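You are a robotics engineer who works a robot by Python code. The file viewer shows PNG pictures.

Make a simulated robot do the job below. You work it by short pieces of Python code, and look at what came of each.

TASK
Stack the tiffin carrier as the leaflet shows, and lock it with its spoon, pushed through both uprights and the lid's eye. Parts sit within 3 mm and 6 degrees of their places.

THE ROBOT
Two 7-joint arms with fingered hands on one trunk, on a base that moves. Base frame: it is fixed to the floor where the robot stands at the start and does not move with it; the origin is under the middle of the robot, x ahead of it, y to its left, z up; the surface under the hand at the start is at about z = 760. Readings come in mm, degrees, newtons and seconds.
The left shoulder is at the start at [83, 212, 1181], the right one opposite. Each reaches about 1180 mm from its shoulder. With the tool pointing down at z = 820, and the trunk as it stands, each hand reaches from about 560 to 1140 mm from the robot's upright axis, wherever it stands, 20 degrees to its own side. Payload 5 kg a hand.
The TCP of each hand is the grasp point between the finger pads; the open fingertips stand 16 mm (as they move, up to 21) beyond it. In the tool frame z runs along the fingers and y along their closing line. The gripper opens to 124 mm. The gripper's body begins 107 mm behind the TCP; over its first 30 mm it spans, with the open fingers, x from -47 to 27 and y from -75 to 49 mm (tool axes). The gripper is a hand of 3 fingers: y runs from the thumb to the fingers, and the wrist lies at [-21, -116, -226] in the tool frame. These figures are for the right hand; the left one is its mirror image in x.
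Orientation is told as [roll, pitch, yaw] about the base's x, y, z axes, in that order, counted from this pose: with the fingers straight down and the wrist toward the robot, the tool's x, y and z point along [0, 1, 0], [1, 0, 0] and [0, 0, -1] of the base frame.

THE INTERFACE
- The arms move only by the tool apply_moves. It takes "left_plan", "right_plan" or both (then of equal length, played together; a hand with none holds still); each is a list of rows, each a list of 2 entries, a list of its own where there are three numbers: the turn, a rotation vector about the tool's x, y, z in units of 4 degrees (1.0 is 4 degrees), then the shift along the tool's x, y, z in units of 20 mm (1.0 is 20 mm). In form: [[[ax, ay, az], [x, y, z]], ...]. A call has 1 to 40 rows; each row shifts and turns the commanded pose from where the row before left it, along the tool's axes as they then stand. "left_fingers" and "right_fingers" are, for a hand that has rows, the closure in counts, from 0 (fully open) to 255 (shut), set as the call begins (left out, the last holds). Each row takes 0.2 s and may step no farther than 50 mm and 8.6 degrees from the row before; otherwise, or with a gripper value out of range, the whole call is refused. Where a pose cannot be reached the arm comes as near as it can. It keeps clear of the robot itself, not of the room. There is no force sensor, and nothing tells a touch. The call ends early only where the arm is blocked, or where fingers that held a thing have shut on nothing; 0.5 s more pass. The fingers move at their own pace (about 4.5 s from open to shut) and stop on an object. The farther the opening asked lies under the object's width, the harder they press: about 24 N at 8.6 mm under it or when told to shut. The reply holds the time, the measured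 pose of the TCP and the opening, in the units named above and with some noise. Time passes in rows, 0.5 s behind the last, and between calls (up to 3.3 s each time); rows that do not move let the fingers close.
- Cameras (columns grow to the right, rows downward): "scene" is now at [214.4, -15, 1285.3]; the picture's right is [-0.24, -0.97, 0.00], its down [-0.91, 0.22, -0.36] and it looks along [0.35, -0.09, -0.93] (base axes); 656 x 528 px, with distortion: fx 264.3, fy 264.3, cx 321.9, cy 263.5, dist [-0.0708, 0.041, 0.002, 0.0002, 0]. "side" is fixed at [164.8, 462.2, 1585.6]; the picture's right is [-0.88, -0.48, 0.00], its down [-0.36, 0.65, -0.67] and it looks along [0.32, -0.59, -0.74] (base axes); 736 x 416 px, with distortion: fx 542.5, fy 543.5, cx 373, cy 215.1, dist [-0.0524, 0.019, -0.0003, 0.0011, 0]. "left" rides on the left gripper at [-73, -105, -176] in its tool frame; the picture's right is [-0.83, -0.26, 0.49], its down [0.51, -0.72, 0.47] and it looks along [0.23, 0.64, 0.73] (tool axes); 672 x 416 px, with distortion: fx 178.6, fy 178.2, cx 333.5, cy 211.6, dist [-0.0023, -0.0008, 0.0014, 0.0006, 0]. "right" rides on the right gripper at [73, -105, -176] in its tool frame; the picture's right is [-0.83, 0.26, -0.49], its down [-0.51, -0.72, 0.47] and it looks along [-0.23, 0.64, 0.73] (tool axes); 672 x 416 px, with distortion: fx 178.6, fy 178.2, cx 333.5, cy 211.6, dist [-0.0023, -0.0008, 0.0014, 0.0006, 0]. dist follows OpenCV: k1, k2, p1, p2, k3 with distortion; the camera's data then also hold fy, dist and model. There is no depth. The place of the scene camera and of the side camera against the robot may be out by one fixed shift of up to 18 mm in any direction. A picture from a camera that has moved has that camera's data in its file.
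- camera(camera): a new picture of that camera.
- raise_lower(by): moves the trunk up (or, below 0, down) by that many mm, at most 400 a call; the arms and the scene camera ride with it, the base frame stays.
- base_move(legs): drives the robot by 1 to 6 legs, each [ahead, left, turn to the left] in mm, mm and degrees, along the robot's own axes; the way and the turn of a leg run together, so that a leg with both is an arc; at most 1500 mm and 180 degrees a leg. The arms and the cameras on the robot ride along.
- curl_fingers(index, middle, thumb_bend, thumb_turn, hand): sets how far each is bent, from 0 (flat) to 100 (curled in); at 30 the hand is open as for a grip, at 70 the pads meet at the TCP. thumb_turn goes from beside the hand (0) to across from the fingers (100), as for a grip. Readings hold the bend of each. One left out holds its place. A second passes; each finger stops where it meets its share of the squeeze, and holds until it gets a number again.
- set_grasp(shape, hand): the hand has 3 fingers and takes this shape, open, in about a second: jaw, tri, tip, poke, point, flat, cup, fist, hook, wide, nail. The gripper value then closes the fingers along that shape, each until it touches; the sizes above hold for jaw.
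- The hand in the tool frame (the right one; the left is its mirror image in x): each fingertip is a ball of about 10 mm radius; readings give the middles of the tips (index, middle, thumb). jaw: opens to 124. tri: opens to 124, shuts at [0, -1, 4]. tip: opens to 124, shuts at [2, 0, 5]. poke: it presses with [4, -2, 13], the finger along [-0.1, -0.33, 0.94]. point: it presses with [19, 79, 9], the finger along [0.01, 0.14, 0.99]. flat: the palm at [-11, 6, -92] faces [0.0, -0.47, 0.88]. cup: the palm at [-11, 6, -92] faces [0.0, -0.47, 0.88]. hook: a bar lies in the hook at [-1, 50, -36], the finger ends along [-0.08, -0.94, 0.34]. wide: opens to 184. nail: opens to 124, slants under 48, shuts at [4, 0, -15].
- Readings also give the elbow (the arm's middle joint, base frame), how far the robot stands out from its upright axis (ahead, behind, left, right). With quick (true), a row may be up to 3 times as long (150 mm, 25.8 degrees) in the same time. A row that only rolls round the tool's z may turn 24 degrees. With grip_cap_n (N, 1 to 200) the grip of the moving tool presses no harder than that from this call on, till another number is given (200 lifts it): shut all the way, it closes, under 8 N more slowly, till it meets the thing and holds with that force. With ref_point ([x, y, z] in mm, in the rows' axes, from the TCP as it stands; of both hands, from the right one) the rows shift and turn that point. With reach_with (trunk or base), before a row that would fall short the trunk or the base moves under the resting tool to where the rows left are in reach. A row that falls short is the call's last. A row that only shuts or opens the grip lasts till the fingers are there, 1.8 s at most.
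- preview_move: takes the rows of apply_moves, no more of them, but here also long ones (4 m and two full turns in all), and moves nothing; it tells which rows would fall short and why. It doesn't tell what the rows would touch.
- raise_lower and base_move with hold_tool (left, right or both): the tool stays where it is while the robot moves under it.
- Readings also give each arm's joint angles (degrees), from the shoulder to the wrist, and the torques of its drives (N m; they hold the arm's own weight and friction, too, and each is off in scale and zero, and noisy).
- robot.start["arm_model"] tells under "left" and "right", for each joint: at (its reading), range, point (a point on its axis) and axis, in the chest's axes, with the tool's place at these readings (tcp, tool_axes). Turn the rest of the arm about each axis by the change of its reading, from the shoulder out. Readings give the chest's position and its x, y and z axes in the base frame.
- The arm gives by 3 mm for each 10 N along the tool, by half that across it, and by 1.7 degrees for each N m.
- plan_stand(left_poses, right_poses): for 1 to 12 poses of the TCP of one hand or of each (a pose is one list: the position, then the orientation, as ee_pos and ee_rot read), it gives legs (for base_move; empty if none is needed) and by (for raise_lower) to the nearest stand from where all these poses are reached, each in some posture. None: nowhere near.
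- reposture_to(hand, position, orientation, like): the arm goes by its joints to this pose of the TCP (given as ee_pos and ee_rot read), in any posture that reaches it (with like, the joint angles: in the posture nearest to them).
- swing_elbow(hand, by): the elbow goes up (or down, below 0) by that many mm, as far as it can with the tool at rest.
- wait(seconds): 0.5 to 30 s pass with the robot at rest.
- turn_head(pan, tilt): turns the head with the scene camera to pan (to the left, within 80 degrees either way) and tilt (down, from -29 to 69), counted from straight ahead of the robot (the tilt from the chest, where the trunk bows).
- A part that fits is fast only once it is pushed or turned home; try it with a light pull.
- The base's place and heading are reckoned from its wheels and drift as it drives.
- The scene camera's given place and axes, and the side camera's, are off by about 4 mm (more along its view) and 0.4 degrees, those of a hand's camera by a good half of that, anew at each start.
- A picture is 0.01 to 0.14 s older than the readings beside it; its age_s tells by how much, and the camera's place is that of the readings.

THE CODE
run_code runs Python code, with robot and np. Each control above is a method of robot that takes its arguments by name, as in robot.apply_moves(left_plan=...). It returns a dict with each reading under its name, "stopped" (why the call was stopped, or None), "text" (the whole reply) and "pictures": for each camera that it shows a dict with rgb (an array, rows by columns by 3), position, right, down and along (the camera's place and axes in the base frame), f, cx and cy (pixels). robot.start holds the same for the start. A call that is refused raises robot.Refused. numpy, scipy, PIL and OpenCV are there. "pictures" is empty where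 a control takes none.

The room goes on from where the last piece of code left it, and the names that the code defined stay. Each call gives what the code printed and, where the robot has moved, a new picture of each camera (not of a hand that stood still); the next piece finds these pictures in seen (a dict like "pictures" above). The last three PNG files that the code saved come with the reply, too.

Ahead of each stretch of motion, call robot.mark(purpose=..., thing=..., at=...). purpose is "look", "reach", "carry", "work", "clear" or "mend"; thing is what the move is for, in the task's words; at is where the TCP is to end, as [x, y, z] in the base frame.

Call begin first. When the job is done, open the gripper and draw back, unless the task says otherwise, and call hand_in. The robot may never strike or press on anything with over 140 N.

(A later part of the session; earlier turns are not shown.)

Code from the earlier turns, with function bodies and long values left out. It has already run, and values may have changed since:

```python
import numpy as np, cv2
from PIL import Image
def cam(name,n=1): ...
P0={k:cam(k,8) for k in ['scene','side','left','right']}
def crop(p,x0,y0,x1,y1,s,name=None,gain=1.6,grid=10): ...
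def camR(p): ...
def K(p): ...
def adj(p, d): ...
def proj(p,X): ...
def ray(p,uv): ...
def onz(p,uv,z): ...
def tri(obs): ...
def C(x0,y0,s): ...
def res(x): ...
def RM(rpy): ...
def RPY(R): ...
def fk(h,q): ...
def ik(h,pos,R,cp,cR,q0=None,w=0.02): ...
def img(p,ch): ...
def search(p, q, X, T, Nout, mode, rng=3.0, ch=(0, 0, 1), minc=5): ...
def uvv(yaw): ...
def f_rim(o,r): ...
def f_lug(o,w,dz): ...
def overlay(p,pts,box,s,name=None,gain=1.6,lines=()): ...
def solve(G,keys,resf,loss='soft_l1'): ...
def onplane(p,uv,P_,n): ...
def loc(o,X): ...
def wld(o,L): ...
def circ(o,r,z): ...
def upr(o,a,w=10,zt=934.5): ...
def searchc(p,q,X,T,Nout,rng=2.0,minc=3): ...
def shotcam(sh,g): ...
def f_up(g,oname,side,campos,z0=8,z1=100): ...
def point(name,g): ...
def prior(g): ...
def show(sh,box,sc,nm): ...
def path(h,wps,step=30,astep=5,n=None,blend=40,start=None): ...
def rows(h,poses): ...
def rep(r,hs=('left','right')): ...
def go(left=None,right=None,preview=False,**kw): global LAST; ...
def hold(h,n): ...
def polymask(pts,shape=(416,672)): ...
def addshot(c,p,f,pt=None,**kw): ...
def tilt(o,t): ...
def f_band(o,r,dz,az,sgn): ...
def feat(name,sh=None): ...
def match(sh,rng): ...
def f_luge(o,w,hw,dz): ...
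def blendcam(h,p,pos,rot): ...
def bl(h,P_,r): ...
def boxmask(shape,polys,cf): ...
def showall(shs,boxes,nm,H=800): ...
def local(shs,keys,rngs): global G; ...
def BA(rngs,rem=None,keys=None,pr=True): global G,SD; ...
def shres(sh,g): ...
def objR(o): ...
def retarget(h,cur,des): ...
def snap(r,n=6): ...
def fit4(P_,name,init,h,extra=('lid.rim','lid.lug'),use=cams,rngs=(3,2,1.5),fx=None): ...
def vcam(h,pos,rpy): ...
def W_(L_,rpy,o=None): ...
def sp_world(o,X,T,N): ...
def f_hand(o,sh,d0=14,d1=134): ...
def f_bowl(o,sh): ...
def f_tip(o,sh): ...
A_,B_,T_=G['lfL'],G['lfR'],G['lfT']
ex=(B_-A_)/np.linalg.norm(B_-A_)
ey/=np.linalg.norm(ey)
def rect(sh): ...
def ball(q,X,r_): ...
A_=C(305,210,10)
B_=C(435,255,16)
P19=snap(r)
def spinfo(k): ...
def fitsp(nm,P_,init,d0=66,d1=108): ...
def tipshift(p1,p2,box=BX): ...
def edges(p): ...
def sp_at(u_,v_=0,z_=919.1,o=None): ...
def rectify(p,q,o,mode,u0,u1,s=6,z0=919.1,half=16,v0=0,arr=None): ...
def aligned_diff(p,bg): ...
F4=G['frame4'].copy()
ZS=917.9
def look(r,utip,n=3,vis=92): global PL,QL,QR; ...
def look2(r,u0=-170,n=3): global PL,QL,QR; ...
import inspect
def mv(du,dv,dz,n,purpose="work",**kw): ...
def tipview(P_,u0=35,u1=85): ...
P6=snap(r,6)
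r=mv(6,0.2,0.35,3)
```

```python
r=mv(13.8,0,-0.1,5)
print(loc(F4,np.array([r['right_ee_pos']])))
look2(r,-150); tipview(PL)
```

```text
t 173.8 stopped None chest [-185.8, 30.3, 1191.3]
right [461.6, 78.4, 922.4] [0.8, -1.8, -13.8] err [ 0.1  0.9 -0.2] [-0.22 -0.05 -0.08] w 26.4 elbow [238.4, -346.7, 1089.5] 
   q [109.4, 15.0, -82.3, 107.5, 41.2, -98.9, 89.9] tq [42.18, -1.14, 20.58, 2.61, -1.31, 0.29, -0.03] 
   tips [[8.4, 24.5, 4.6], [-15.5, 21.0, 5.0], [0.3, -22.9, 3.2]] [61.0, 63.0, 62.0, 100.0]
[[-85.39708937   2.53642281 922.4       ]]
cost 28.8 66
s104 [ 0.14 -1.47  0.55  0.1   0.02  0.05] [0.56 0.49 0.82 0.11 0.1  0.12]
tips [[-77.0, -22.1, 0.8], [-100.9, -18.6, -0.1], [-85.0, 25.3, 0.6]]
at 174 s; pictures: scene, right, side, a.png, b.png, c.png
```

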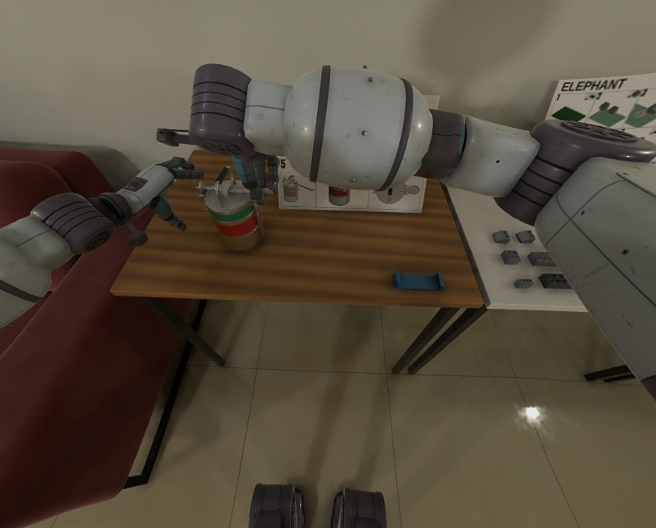

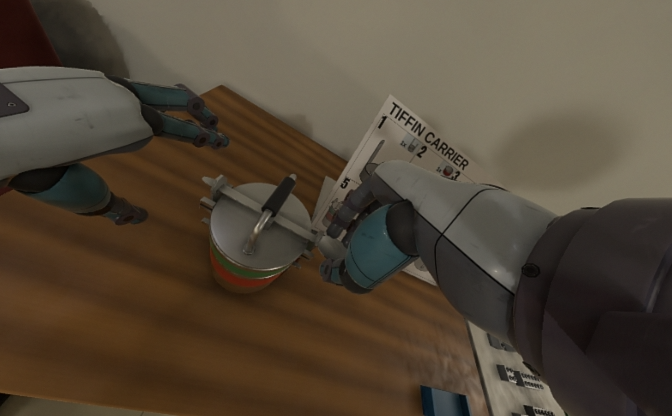

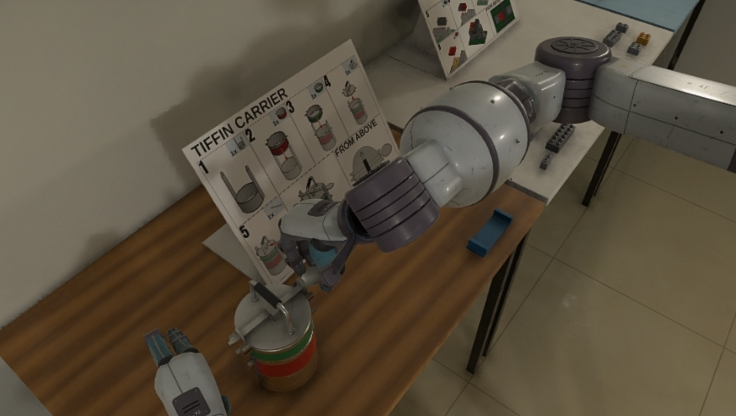

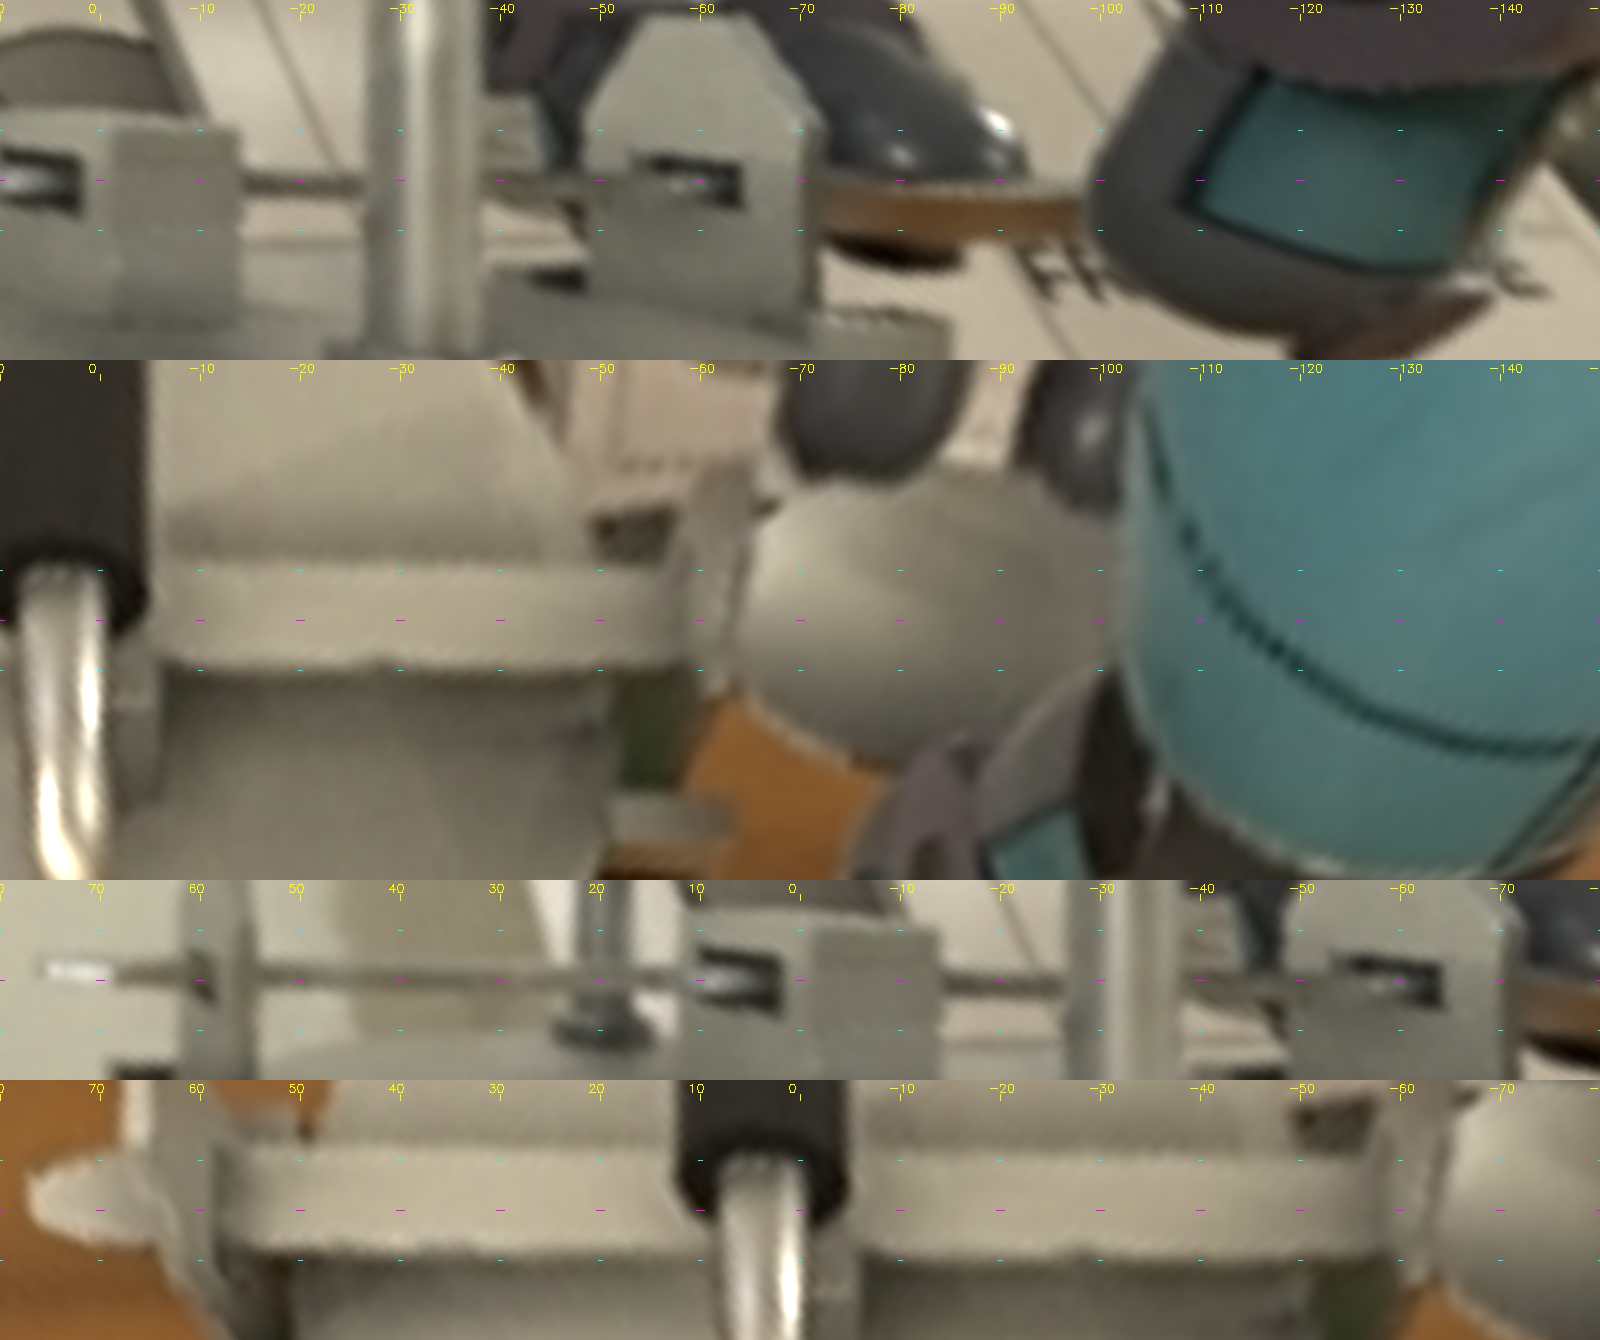

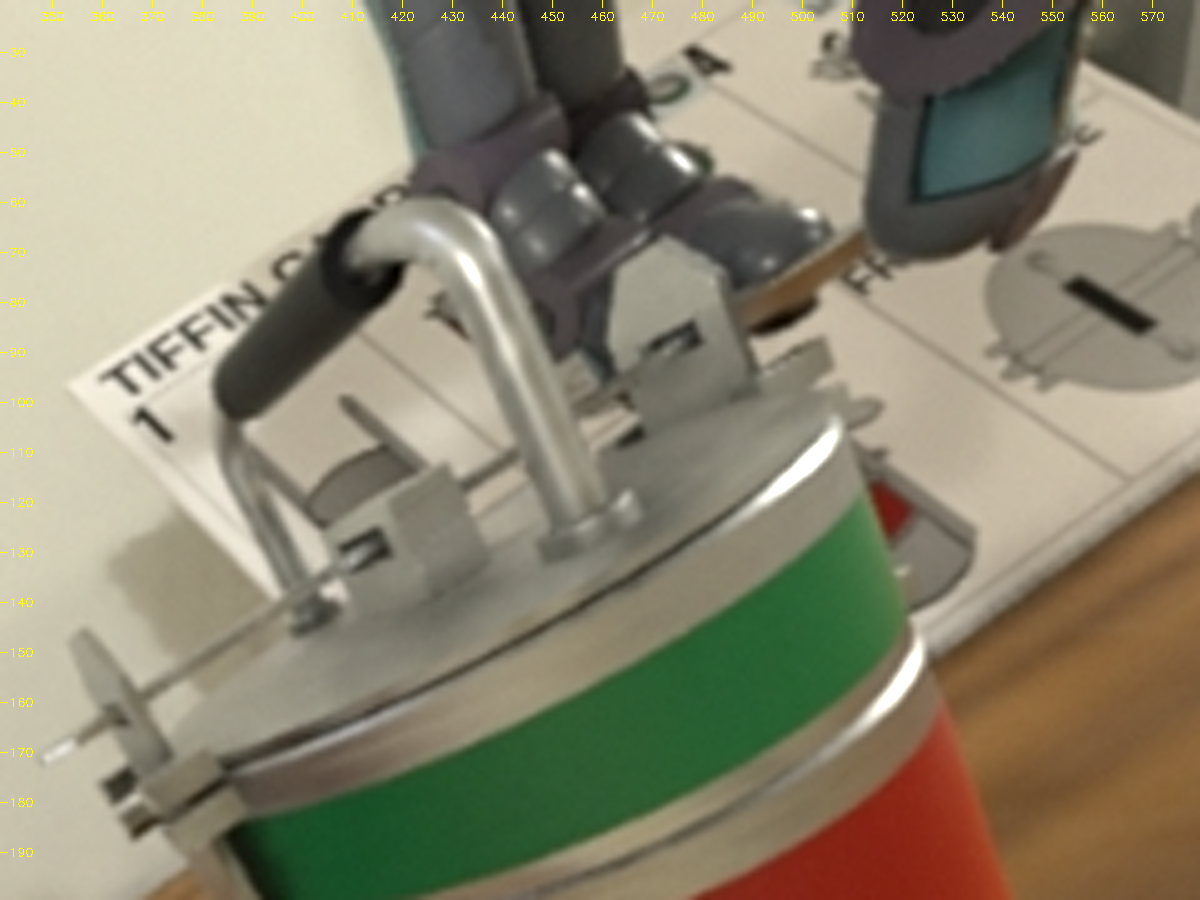

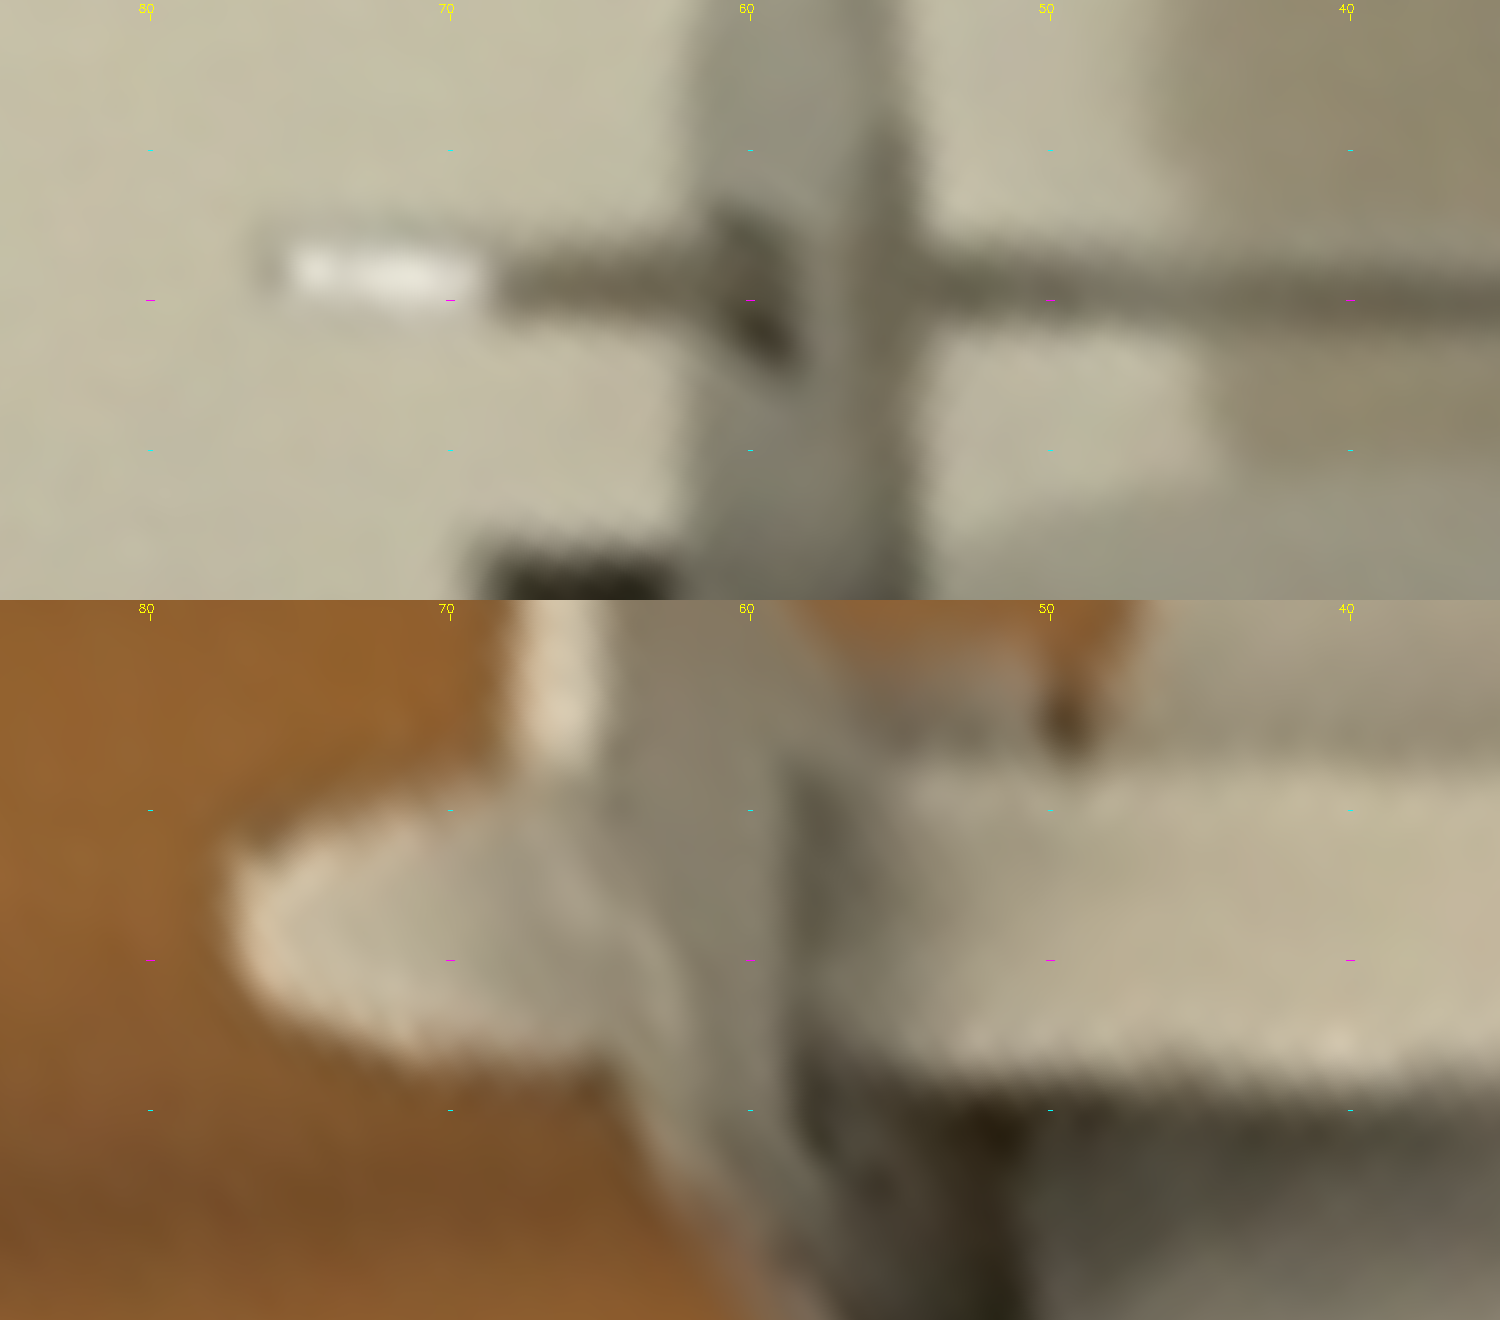

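```python
import cv2
P7=snap(r,6)
def shift(A,B,box):
    x0,y0,x1,y1=box
    a=A['rgb'].astype(np.float32).mean(2);b=B['rgb'].astype(np.float32).mean(2)
    w=np.array([[1,0,x0],[0,1,y0]],np.float32)
    cc,w=cv2.findTransformECC(a[y0:y1,x0:x1].copy(),b,w,cv2.MOTION_TRANSLATION,(3,100,1e-6),None,3)
    return round(cc,3),(w[:,2]-[x0,y0]).round(2)
for nm,box in dict(leftup=(348,140,366,156),leftlug=(356,170,392,192),handle=(378,58,430,105),green=(400,170,500,220),leaflet=(350,80,385,112),low=(430,230,560,330)).items():
    try: print(nm,shift(P6['left'],P7['left'],box))
    except Exception as e: print(nm,'x')
crop(P7['right'],190,155,350,295,8,'a.png',gain=2)
crop(P7['side'],215,250,345,400,8,'b.png',gain=1.5)
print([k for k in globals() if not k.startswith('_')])
```

```text
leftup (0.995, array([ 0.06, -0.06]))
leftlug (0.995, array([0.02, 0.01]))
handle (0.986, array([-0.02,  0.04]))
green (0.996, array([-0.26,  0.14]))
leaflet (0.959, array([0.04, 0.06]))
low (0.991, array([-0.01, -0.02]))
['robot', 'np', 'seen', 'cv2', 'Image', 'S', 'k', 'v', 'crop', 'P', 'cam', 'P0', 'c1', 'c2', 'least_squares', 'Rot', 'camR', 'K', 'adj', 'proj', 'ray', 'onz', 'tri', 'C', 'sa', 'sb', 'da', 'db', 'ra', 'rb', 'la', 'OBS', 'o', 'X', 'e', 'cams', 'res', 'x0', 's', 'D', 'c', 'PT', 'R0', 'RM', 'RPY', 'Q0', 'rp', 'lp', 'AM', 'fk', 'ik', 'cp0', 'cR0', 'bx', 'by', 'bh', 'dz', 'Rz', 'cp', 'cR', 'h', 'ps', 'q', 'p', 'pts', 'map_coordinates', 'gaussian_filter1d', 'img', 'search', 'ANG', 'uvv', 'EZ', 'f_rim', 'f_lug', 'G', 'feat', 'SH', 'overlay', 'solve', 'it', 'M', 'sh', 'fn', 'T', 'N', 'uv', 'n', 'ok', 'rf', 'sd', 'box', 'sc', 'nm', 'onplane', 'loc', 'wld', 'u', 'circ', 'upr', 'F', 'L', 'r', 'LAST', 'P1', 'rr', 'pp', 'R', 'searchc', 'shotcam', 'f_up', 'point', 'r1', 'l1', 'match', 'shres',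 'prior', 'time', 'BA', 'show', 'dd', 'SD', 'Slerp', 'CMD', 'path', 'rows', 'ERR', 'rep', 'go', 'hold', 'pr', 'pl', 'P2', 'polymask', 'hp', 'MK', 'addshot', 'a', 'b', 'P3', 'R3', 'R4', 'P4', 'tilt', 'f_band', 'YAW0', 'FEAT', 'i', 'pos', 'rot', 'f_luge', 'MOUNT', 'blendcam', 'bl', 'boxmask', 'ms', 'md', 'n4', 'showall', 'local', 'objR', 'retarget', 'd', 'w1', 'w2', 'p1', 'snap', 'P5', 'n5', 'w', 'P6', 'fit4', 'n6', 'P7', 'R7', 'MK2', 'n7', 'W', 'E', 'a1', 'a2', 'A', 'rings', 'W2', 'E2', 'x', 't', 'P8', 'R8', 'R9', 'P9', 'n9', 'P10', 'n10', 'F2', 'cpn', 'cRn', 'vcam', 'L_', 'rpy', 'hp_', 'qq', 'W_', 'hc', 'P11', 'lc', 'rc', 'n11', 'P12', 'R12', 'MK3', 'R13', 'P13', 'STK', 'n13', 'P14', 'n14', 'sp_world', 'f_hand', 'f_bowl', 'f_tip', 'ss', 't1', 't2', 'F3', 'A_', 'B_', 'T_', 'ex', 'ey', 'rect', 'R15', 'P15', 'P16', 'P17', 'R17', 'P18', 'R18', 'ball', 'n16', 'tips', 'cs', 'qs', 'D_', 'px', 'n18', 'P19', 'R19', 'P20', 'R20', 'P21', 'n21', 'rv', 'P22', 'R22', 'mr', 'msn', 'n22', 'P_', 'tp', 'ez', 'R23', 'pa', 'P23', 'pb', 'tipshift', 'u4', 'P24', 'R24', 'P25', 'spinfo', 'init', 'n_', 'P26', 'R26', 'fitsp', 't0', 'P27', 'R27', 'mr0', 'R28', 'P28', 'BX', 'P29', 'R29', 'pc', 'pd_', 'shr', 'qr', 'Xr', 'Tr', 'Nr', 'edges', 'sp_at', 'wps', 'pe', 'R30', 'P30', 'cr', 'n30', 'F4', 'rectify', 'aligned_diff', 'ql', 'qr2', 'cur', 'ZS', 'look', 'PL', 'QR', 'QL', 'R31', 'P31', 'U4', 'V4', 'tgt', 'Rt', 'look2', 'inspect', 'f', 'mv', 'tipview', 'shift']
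at 177 s; pictures: a.png, b.png
```

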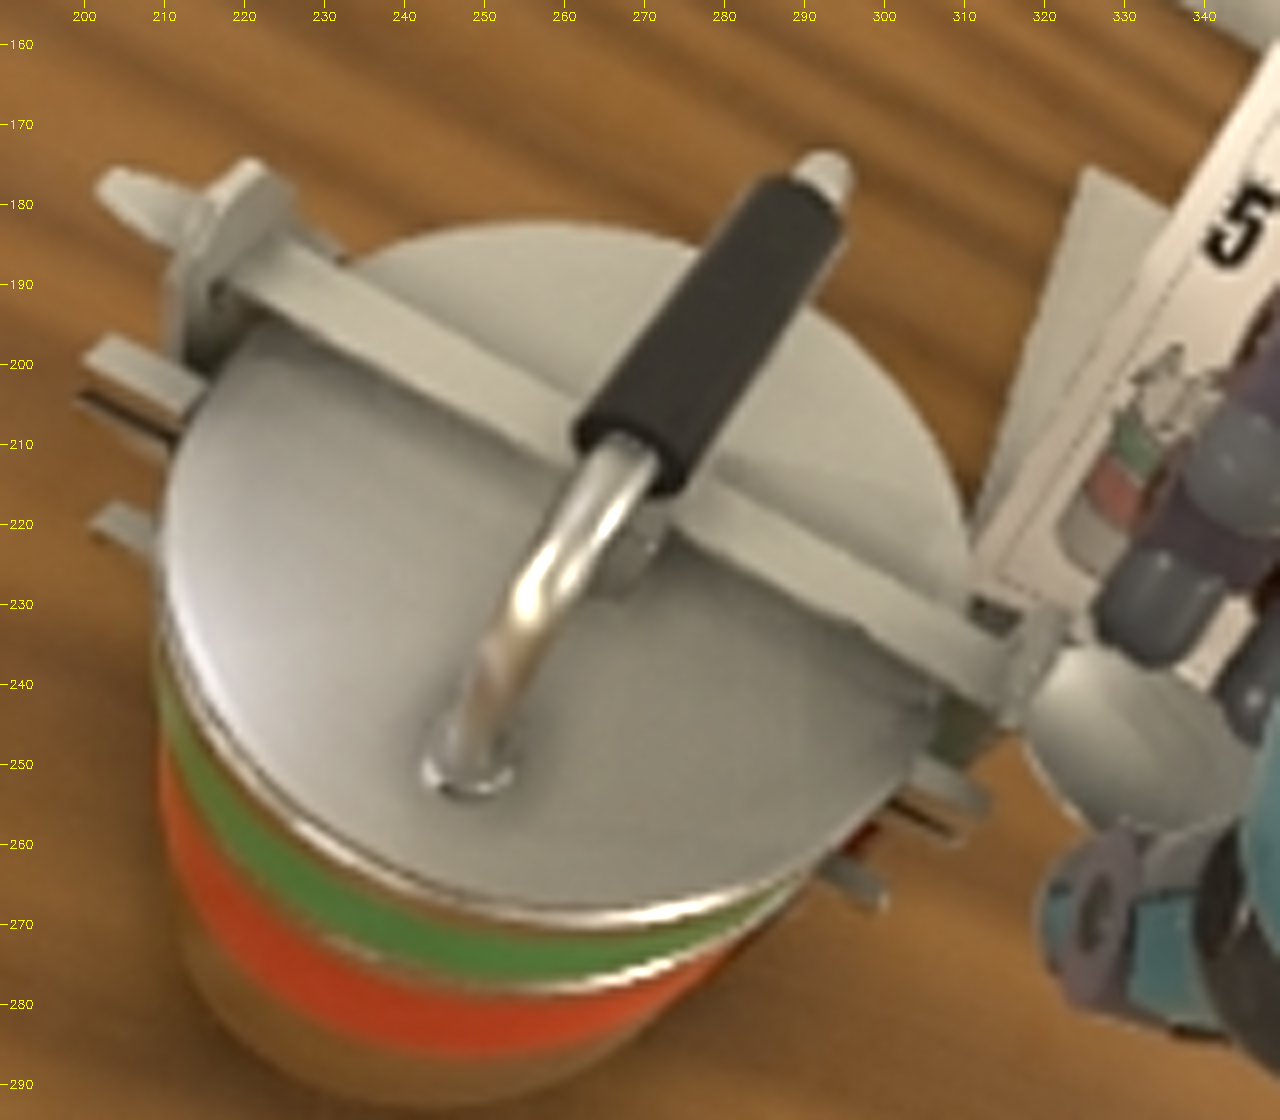

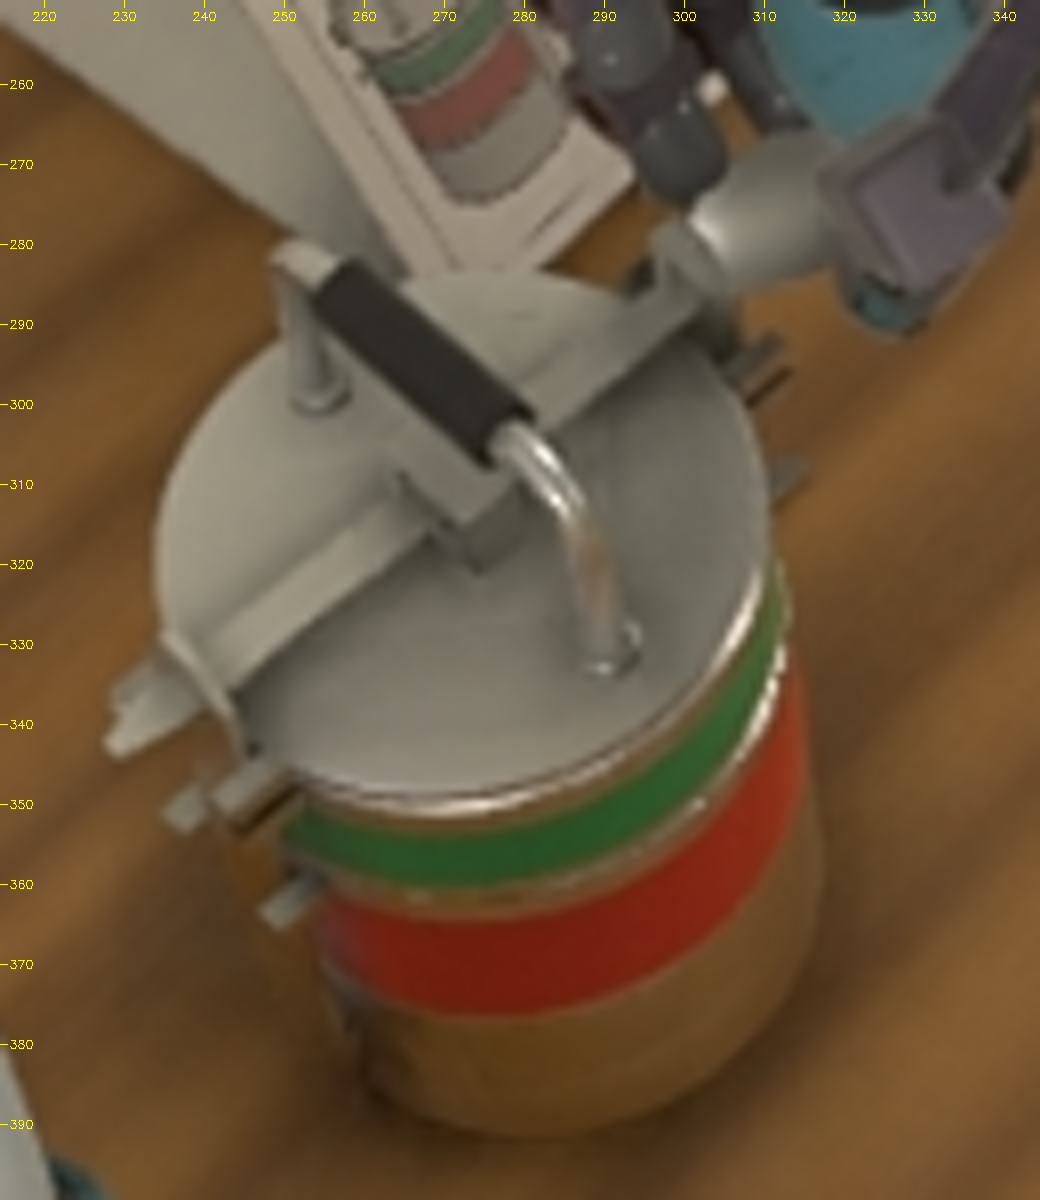

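```python
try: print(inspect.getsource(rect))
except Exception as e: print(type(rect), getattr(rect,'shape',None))
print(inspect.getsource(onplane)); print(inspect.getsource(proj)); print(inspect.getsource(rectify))
print(A_,B_,T_,ex,ey)
names=['P0','P1','P2','P3','P13','P14','P15','P16','P17','P18','P19','P20','P21','P22','P23','P24','P25','P26','P27','P28','P29','P30','P31']
ims=[]
for n_ in names:
    Pq=globals()[n_]
    if 'right' in Pq:
        im=np.clip(Pq['right']['rgb']*1.5,0,255).astype(np.uint8).copy();im=cv2.resize(im,(336,208),interpolation=cv2.INTER_AREA);cv2.putText(im,n_,(5,20),0,0.6,(255,255,0),2);ims.append(im)
while len(ims)%5: ims.append(ims[0]*0)
Image.fromarray(np.vstack([np.hstack(ims[i:i+5]) for i in range(0,len(ims),5)])).save('a.png')
crop(P0['side'],320,120,440,220,10,'b.png',gain=1.5)
```

```text
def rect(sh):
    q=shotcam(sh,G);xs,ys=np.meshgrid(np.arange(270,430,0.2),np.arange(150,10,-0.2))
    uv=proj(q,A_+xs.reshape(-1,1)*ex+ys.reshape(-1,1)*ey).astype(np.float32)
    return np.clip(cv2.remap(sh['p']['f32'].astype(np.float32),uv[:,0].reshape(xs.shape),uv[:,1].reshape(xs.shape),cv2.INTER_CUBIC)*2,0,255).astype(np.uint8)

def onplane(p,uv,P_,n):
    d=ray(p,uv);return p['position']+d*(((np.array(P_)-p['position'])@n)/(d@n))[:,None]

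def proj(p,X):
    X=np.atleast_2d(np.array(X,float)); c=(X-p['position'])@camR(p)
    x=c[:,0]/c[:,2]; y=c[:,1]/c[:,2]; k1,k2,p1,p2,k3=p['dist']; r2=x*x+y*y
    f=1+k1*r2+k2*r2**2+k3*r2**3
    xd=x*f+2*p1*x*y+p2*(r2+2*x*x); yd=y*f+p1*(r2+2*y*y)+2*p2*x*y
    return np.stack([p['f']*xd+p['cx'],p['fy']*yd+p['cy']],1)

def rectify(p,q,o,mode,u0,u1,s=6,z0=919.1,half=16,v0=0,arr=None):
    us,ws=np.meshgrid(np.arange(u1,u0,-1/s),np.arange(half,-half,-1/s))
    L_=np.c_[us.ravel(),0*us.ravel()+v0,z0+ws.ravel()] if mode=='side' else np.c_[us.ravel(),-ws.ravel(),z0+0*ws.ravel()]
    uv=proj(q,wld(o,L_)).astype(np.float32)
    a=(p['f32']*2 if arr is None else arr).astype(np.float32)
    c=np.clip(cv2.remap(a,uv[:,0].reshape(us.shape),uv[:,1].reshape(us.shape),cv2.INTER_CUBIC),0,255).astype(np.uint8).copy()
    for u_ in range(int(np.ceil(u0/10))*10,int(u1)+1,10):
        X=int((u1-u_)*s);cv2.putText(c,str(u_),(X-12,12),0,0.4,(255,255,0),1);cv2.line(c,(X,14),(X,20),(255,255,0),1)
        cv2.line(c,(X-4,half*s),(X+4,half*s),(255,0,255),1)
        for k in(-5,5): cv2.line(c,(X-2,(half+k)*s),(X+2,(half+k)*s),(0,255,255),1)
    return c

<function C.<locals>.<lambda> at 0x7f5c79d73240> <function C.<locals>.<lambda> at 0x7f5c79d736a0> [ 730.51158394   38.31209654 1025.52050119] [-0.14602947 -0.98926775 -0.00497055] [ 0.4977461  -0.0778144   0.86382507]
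at 177 s; pictures: a.png, b.png
```

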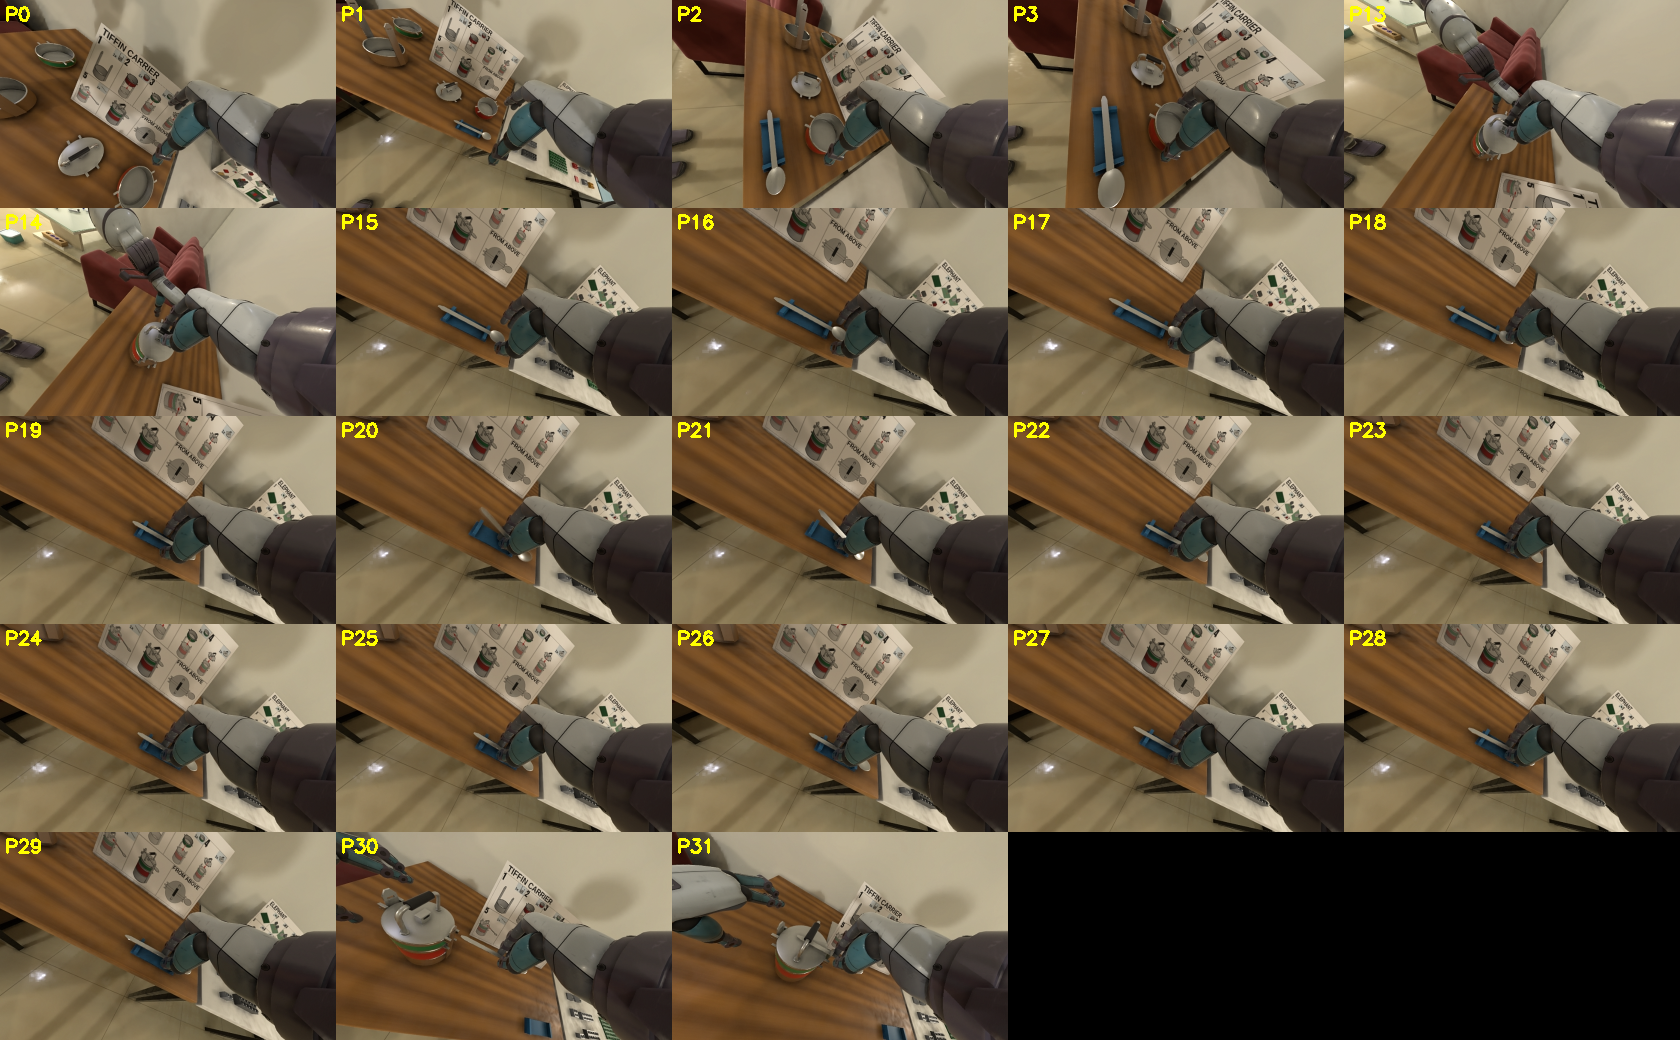

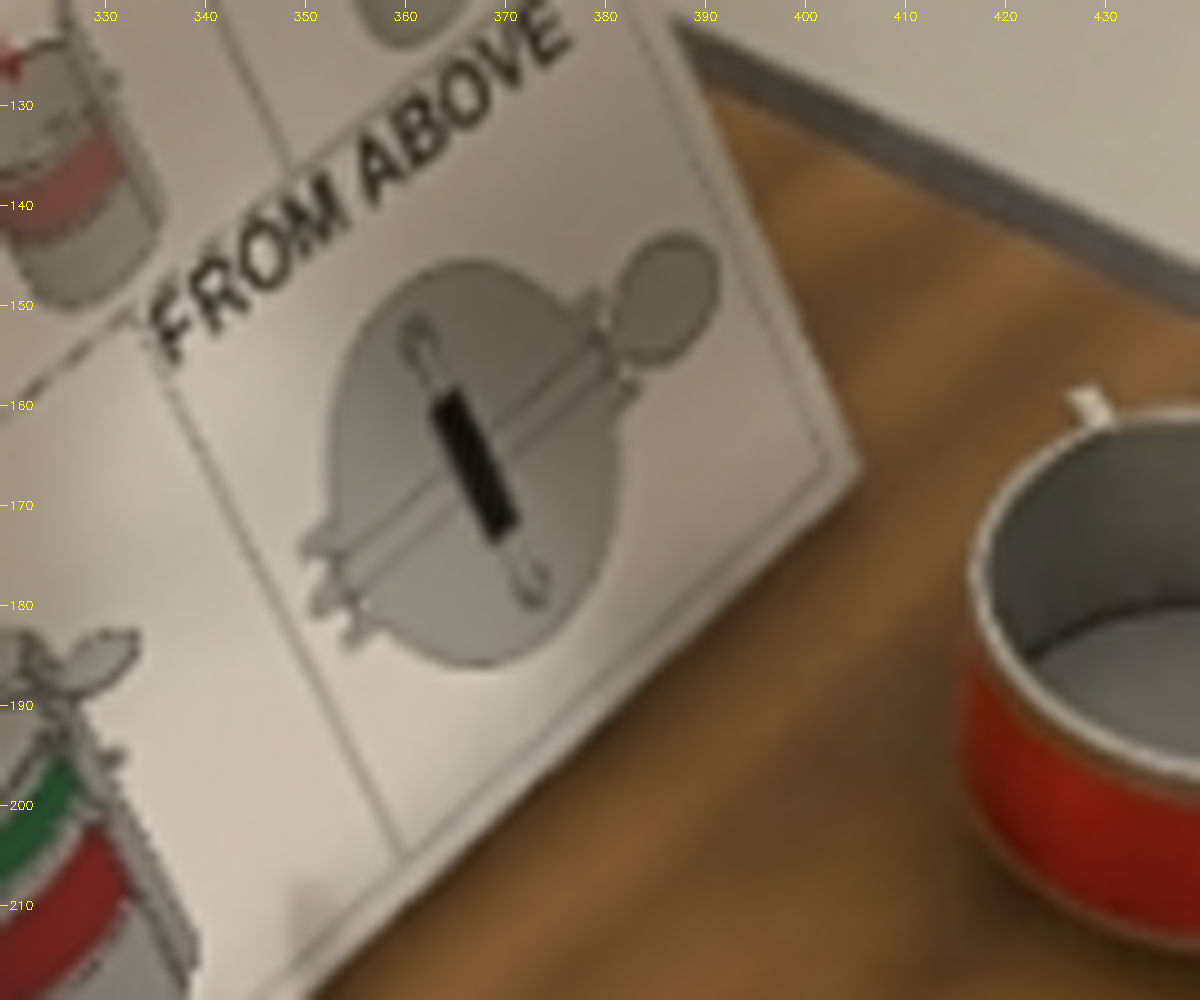

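```python
nrm=np.cross(ex,ey)
ref=P19['right']
c0=onplane(ref,np.array([[357.,110.]]),T_,nrm)[0]
def rl(p,c):
    xs,ys=np.meshgrid(np.arange(-75,85,0.1),np.arange(55,-55,-0.1))
    uv=proj(p,c+xs.reshape(-1,1)*ex+ys.reshape(-1,1)*ey).astype(np.float32)
    return cv2.remap(p['f32'].astype(np.float32).mean(2),uv[:,0].reshape(xs.shape),uv[:,1].reshape(xs.shape),cv2.INTER_LANCZOS4)
I0=rl(ref,c0);acc=[]
for n_ in ['P15','P16','P17','P18','P19','P20','P21','P22','P23','P24','P25','P26','P27','P28']:
    I=rl(globals()[n_]['right'],c0)
    w=np.eye(2,3,dtype=np.float32)
    try:
        cc,w=cv2.findTransformECC(cv2.resize(I0,None,fx=.25,fy=.25,interpolation=cv2.INTER_AREA),cv2.resize(I,None,fx=.25,fy=.25,interpolation=cv2.INTER_AREA),w,cv2.MOTION_AFFINE,(3,200,1e-7),None,5)
    except Exception as e: continue
    w[:,2]*=4
    J=cv2.warpAffine(I,w,I0.shape[::-1],flags=cv2.INTER_CUBIC|cv2.WARP_INVERSE_MAP,borderMode=cv2.BORDER_REPLICATE)
    print(n_,round(cc,3),end='; ')
    if cc>0.97: acc.append(J/J.mean())
LF=np.mean(acc,0);LFs=LF+1.5*(LF-cv2.GaussianBlur(LF,(0,0),10))
im=np.clip((LFs-0.4)/0.9*255,0,255).astype(np.uint8);im=np.dstack([im]*3).copy()
for X in range(0,1600,100): cv2.putText(im,str(X),(X-12,14),0,0.45,(255,0,0),1);cv2.line(im,(X,16),(X,26),(255,0,0),1)
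Image.fromarray(im).save('a.png')
```

```text
P15 0.984; P16 0.987; P17 0.987; P18 0.987; P19 1.0; P20 0.995; P21 0.994; P22 0.995; P23 0.995; P24 0.994; P25 0.994; P26 0.976; P27 0.995; P28 0.995;
at 177 s; pictures: a.png
```

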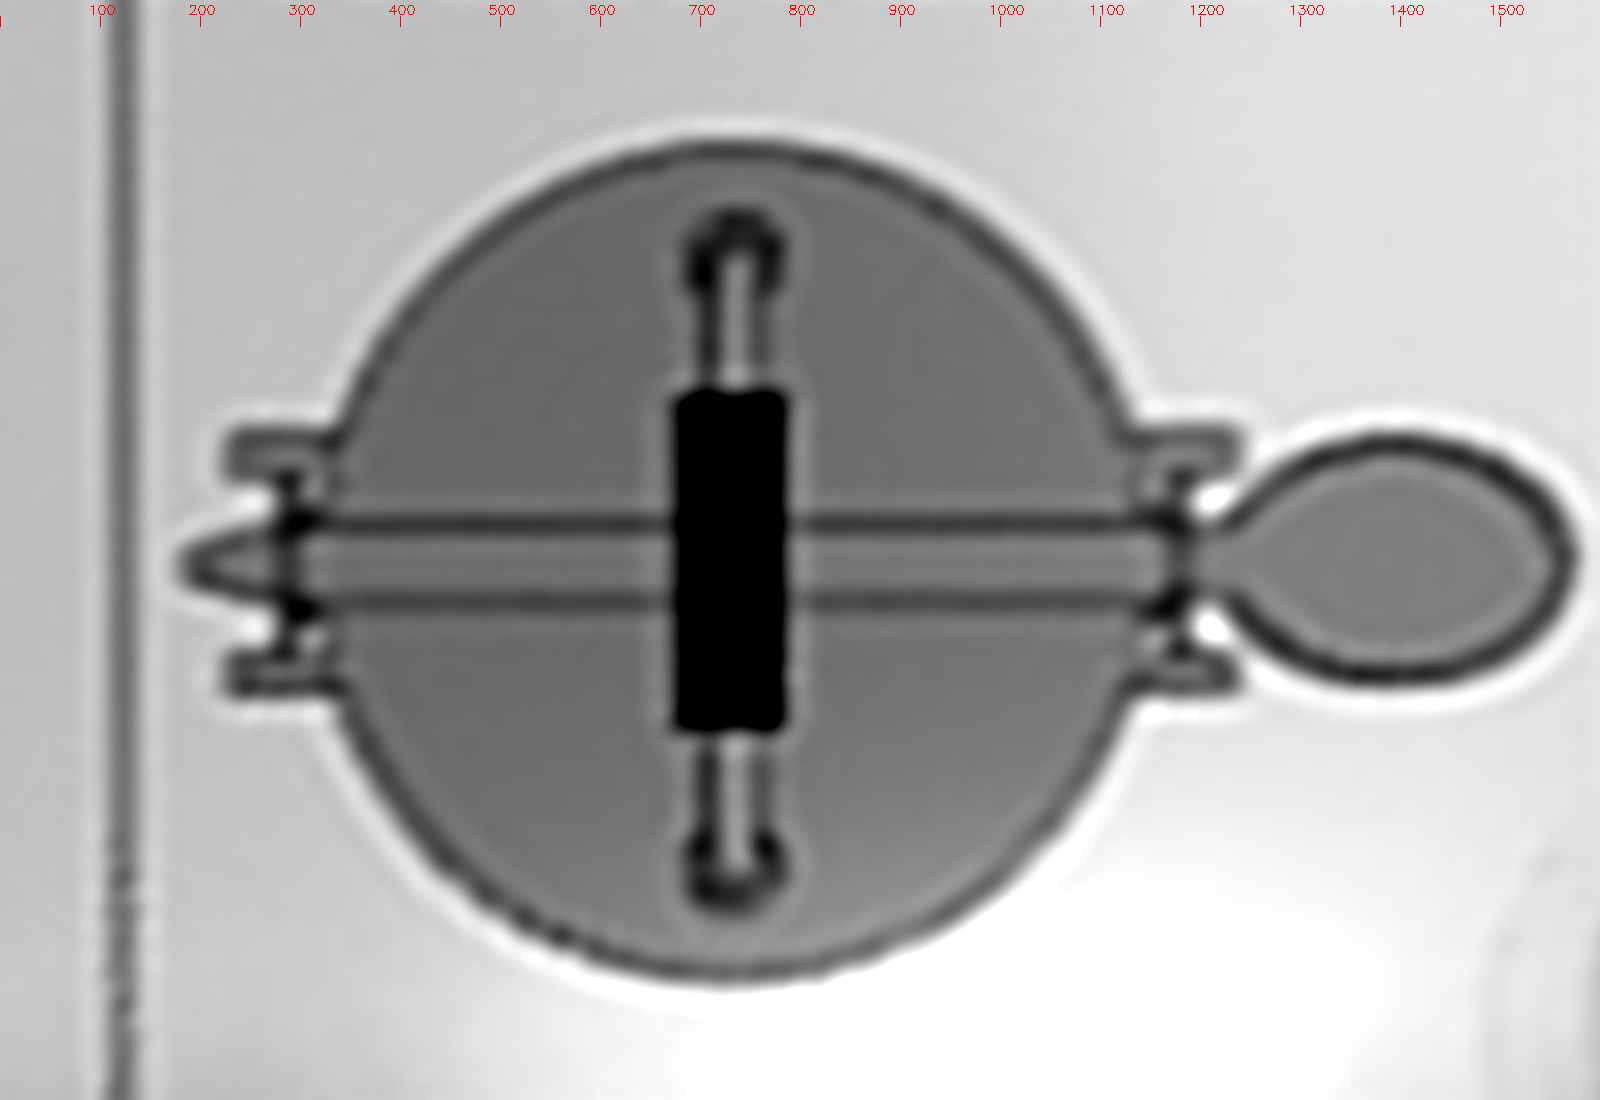

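```python
r=mv(-2.5,0,0,2)
print(loc(F4,np.array([r['right_ee_pos']])))
look2(r,-150); tipview(PL)
for nm,box in dict(leftup=(348,140,366,156),leftlug=(356,170,392,192),handle=(378,58,430,105),low=(430,230,560,330)).items(): print(nm,shift(P6['left'],PL['left'],box))
```

```text
t 177.8 stopped None chest [-185.7, 30.3, 1191.3]
right [461.5, 76.1, 922.9] [0.8, -1.8, -13.9] err [0.6 1.  0.3] [-0.22 -0.05 -0.18] w 24.6 elbow [239.1, -347.0, 1091.1] 
   q [109.4, 15.3, -82.2, 107.7, 41.2, -98.9, 89.8] tq [40.83, -0.75, 20.88, 2.51, -1.31, 0.29, -0.1] 
   tips [[8.4, 24.5, 4.6], [-15.5, 21.0, 5.0], [0.2, -22.3, 3.4]] [61.0, 63.0, 63.0, 100.0]
[[-87.65533616   2.08884999 922.9       ]]
cost 34.5 68
s105 [-0.43 -0.67  0.89  0.11  0.03  0.04] [0.58 0.47 0.87 0.11 0.1  0.12]
tips [[-79.3, -22.6, 1.3], [-103.2, -19.0, 0.4], [-87.3, 24.3, 0.9]]
leftup (0.995, array([ 0.04, -0.06]))
leftlug (0.995, array([-0.,  0.]))
handle (0.989, array([-0.05,  0.03]))
low (0.99, array([ 0.02, -0.03]))
at 178 s; pictures: scene, side, a.png, b.png, c.png
```

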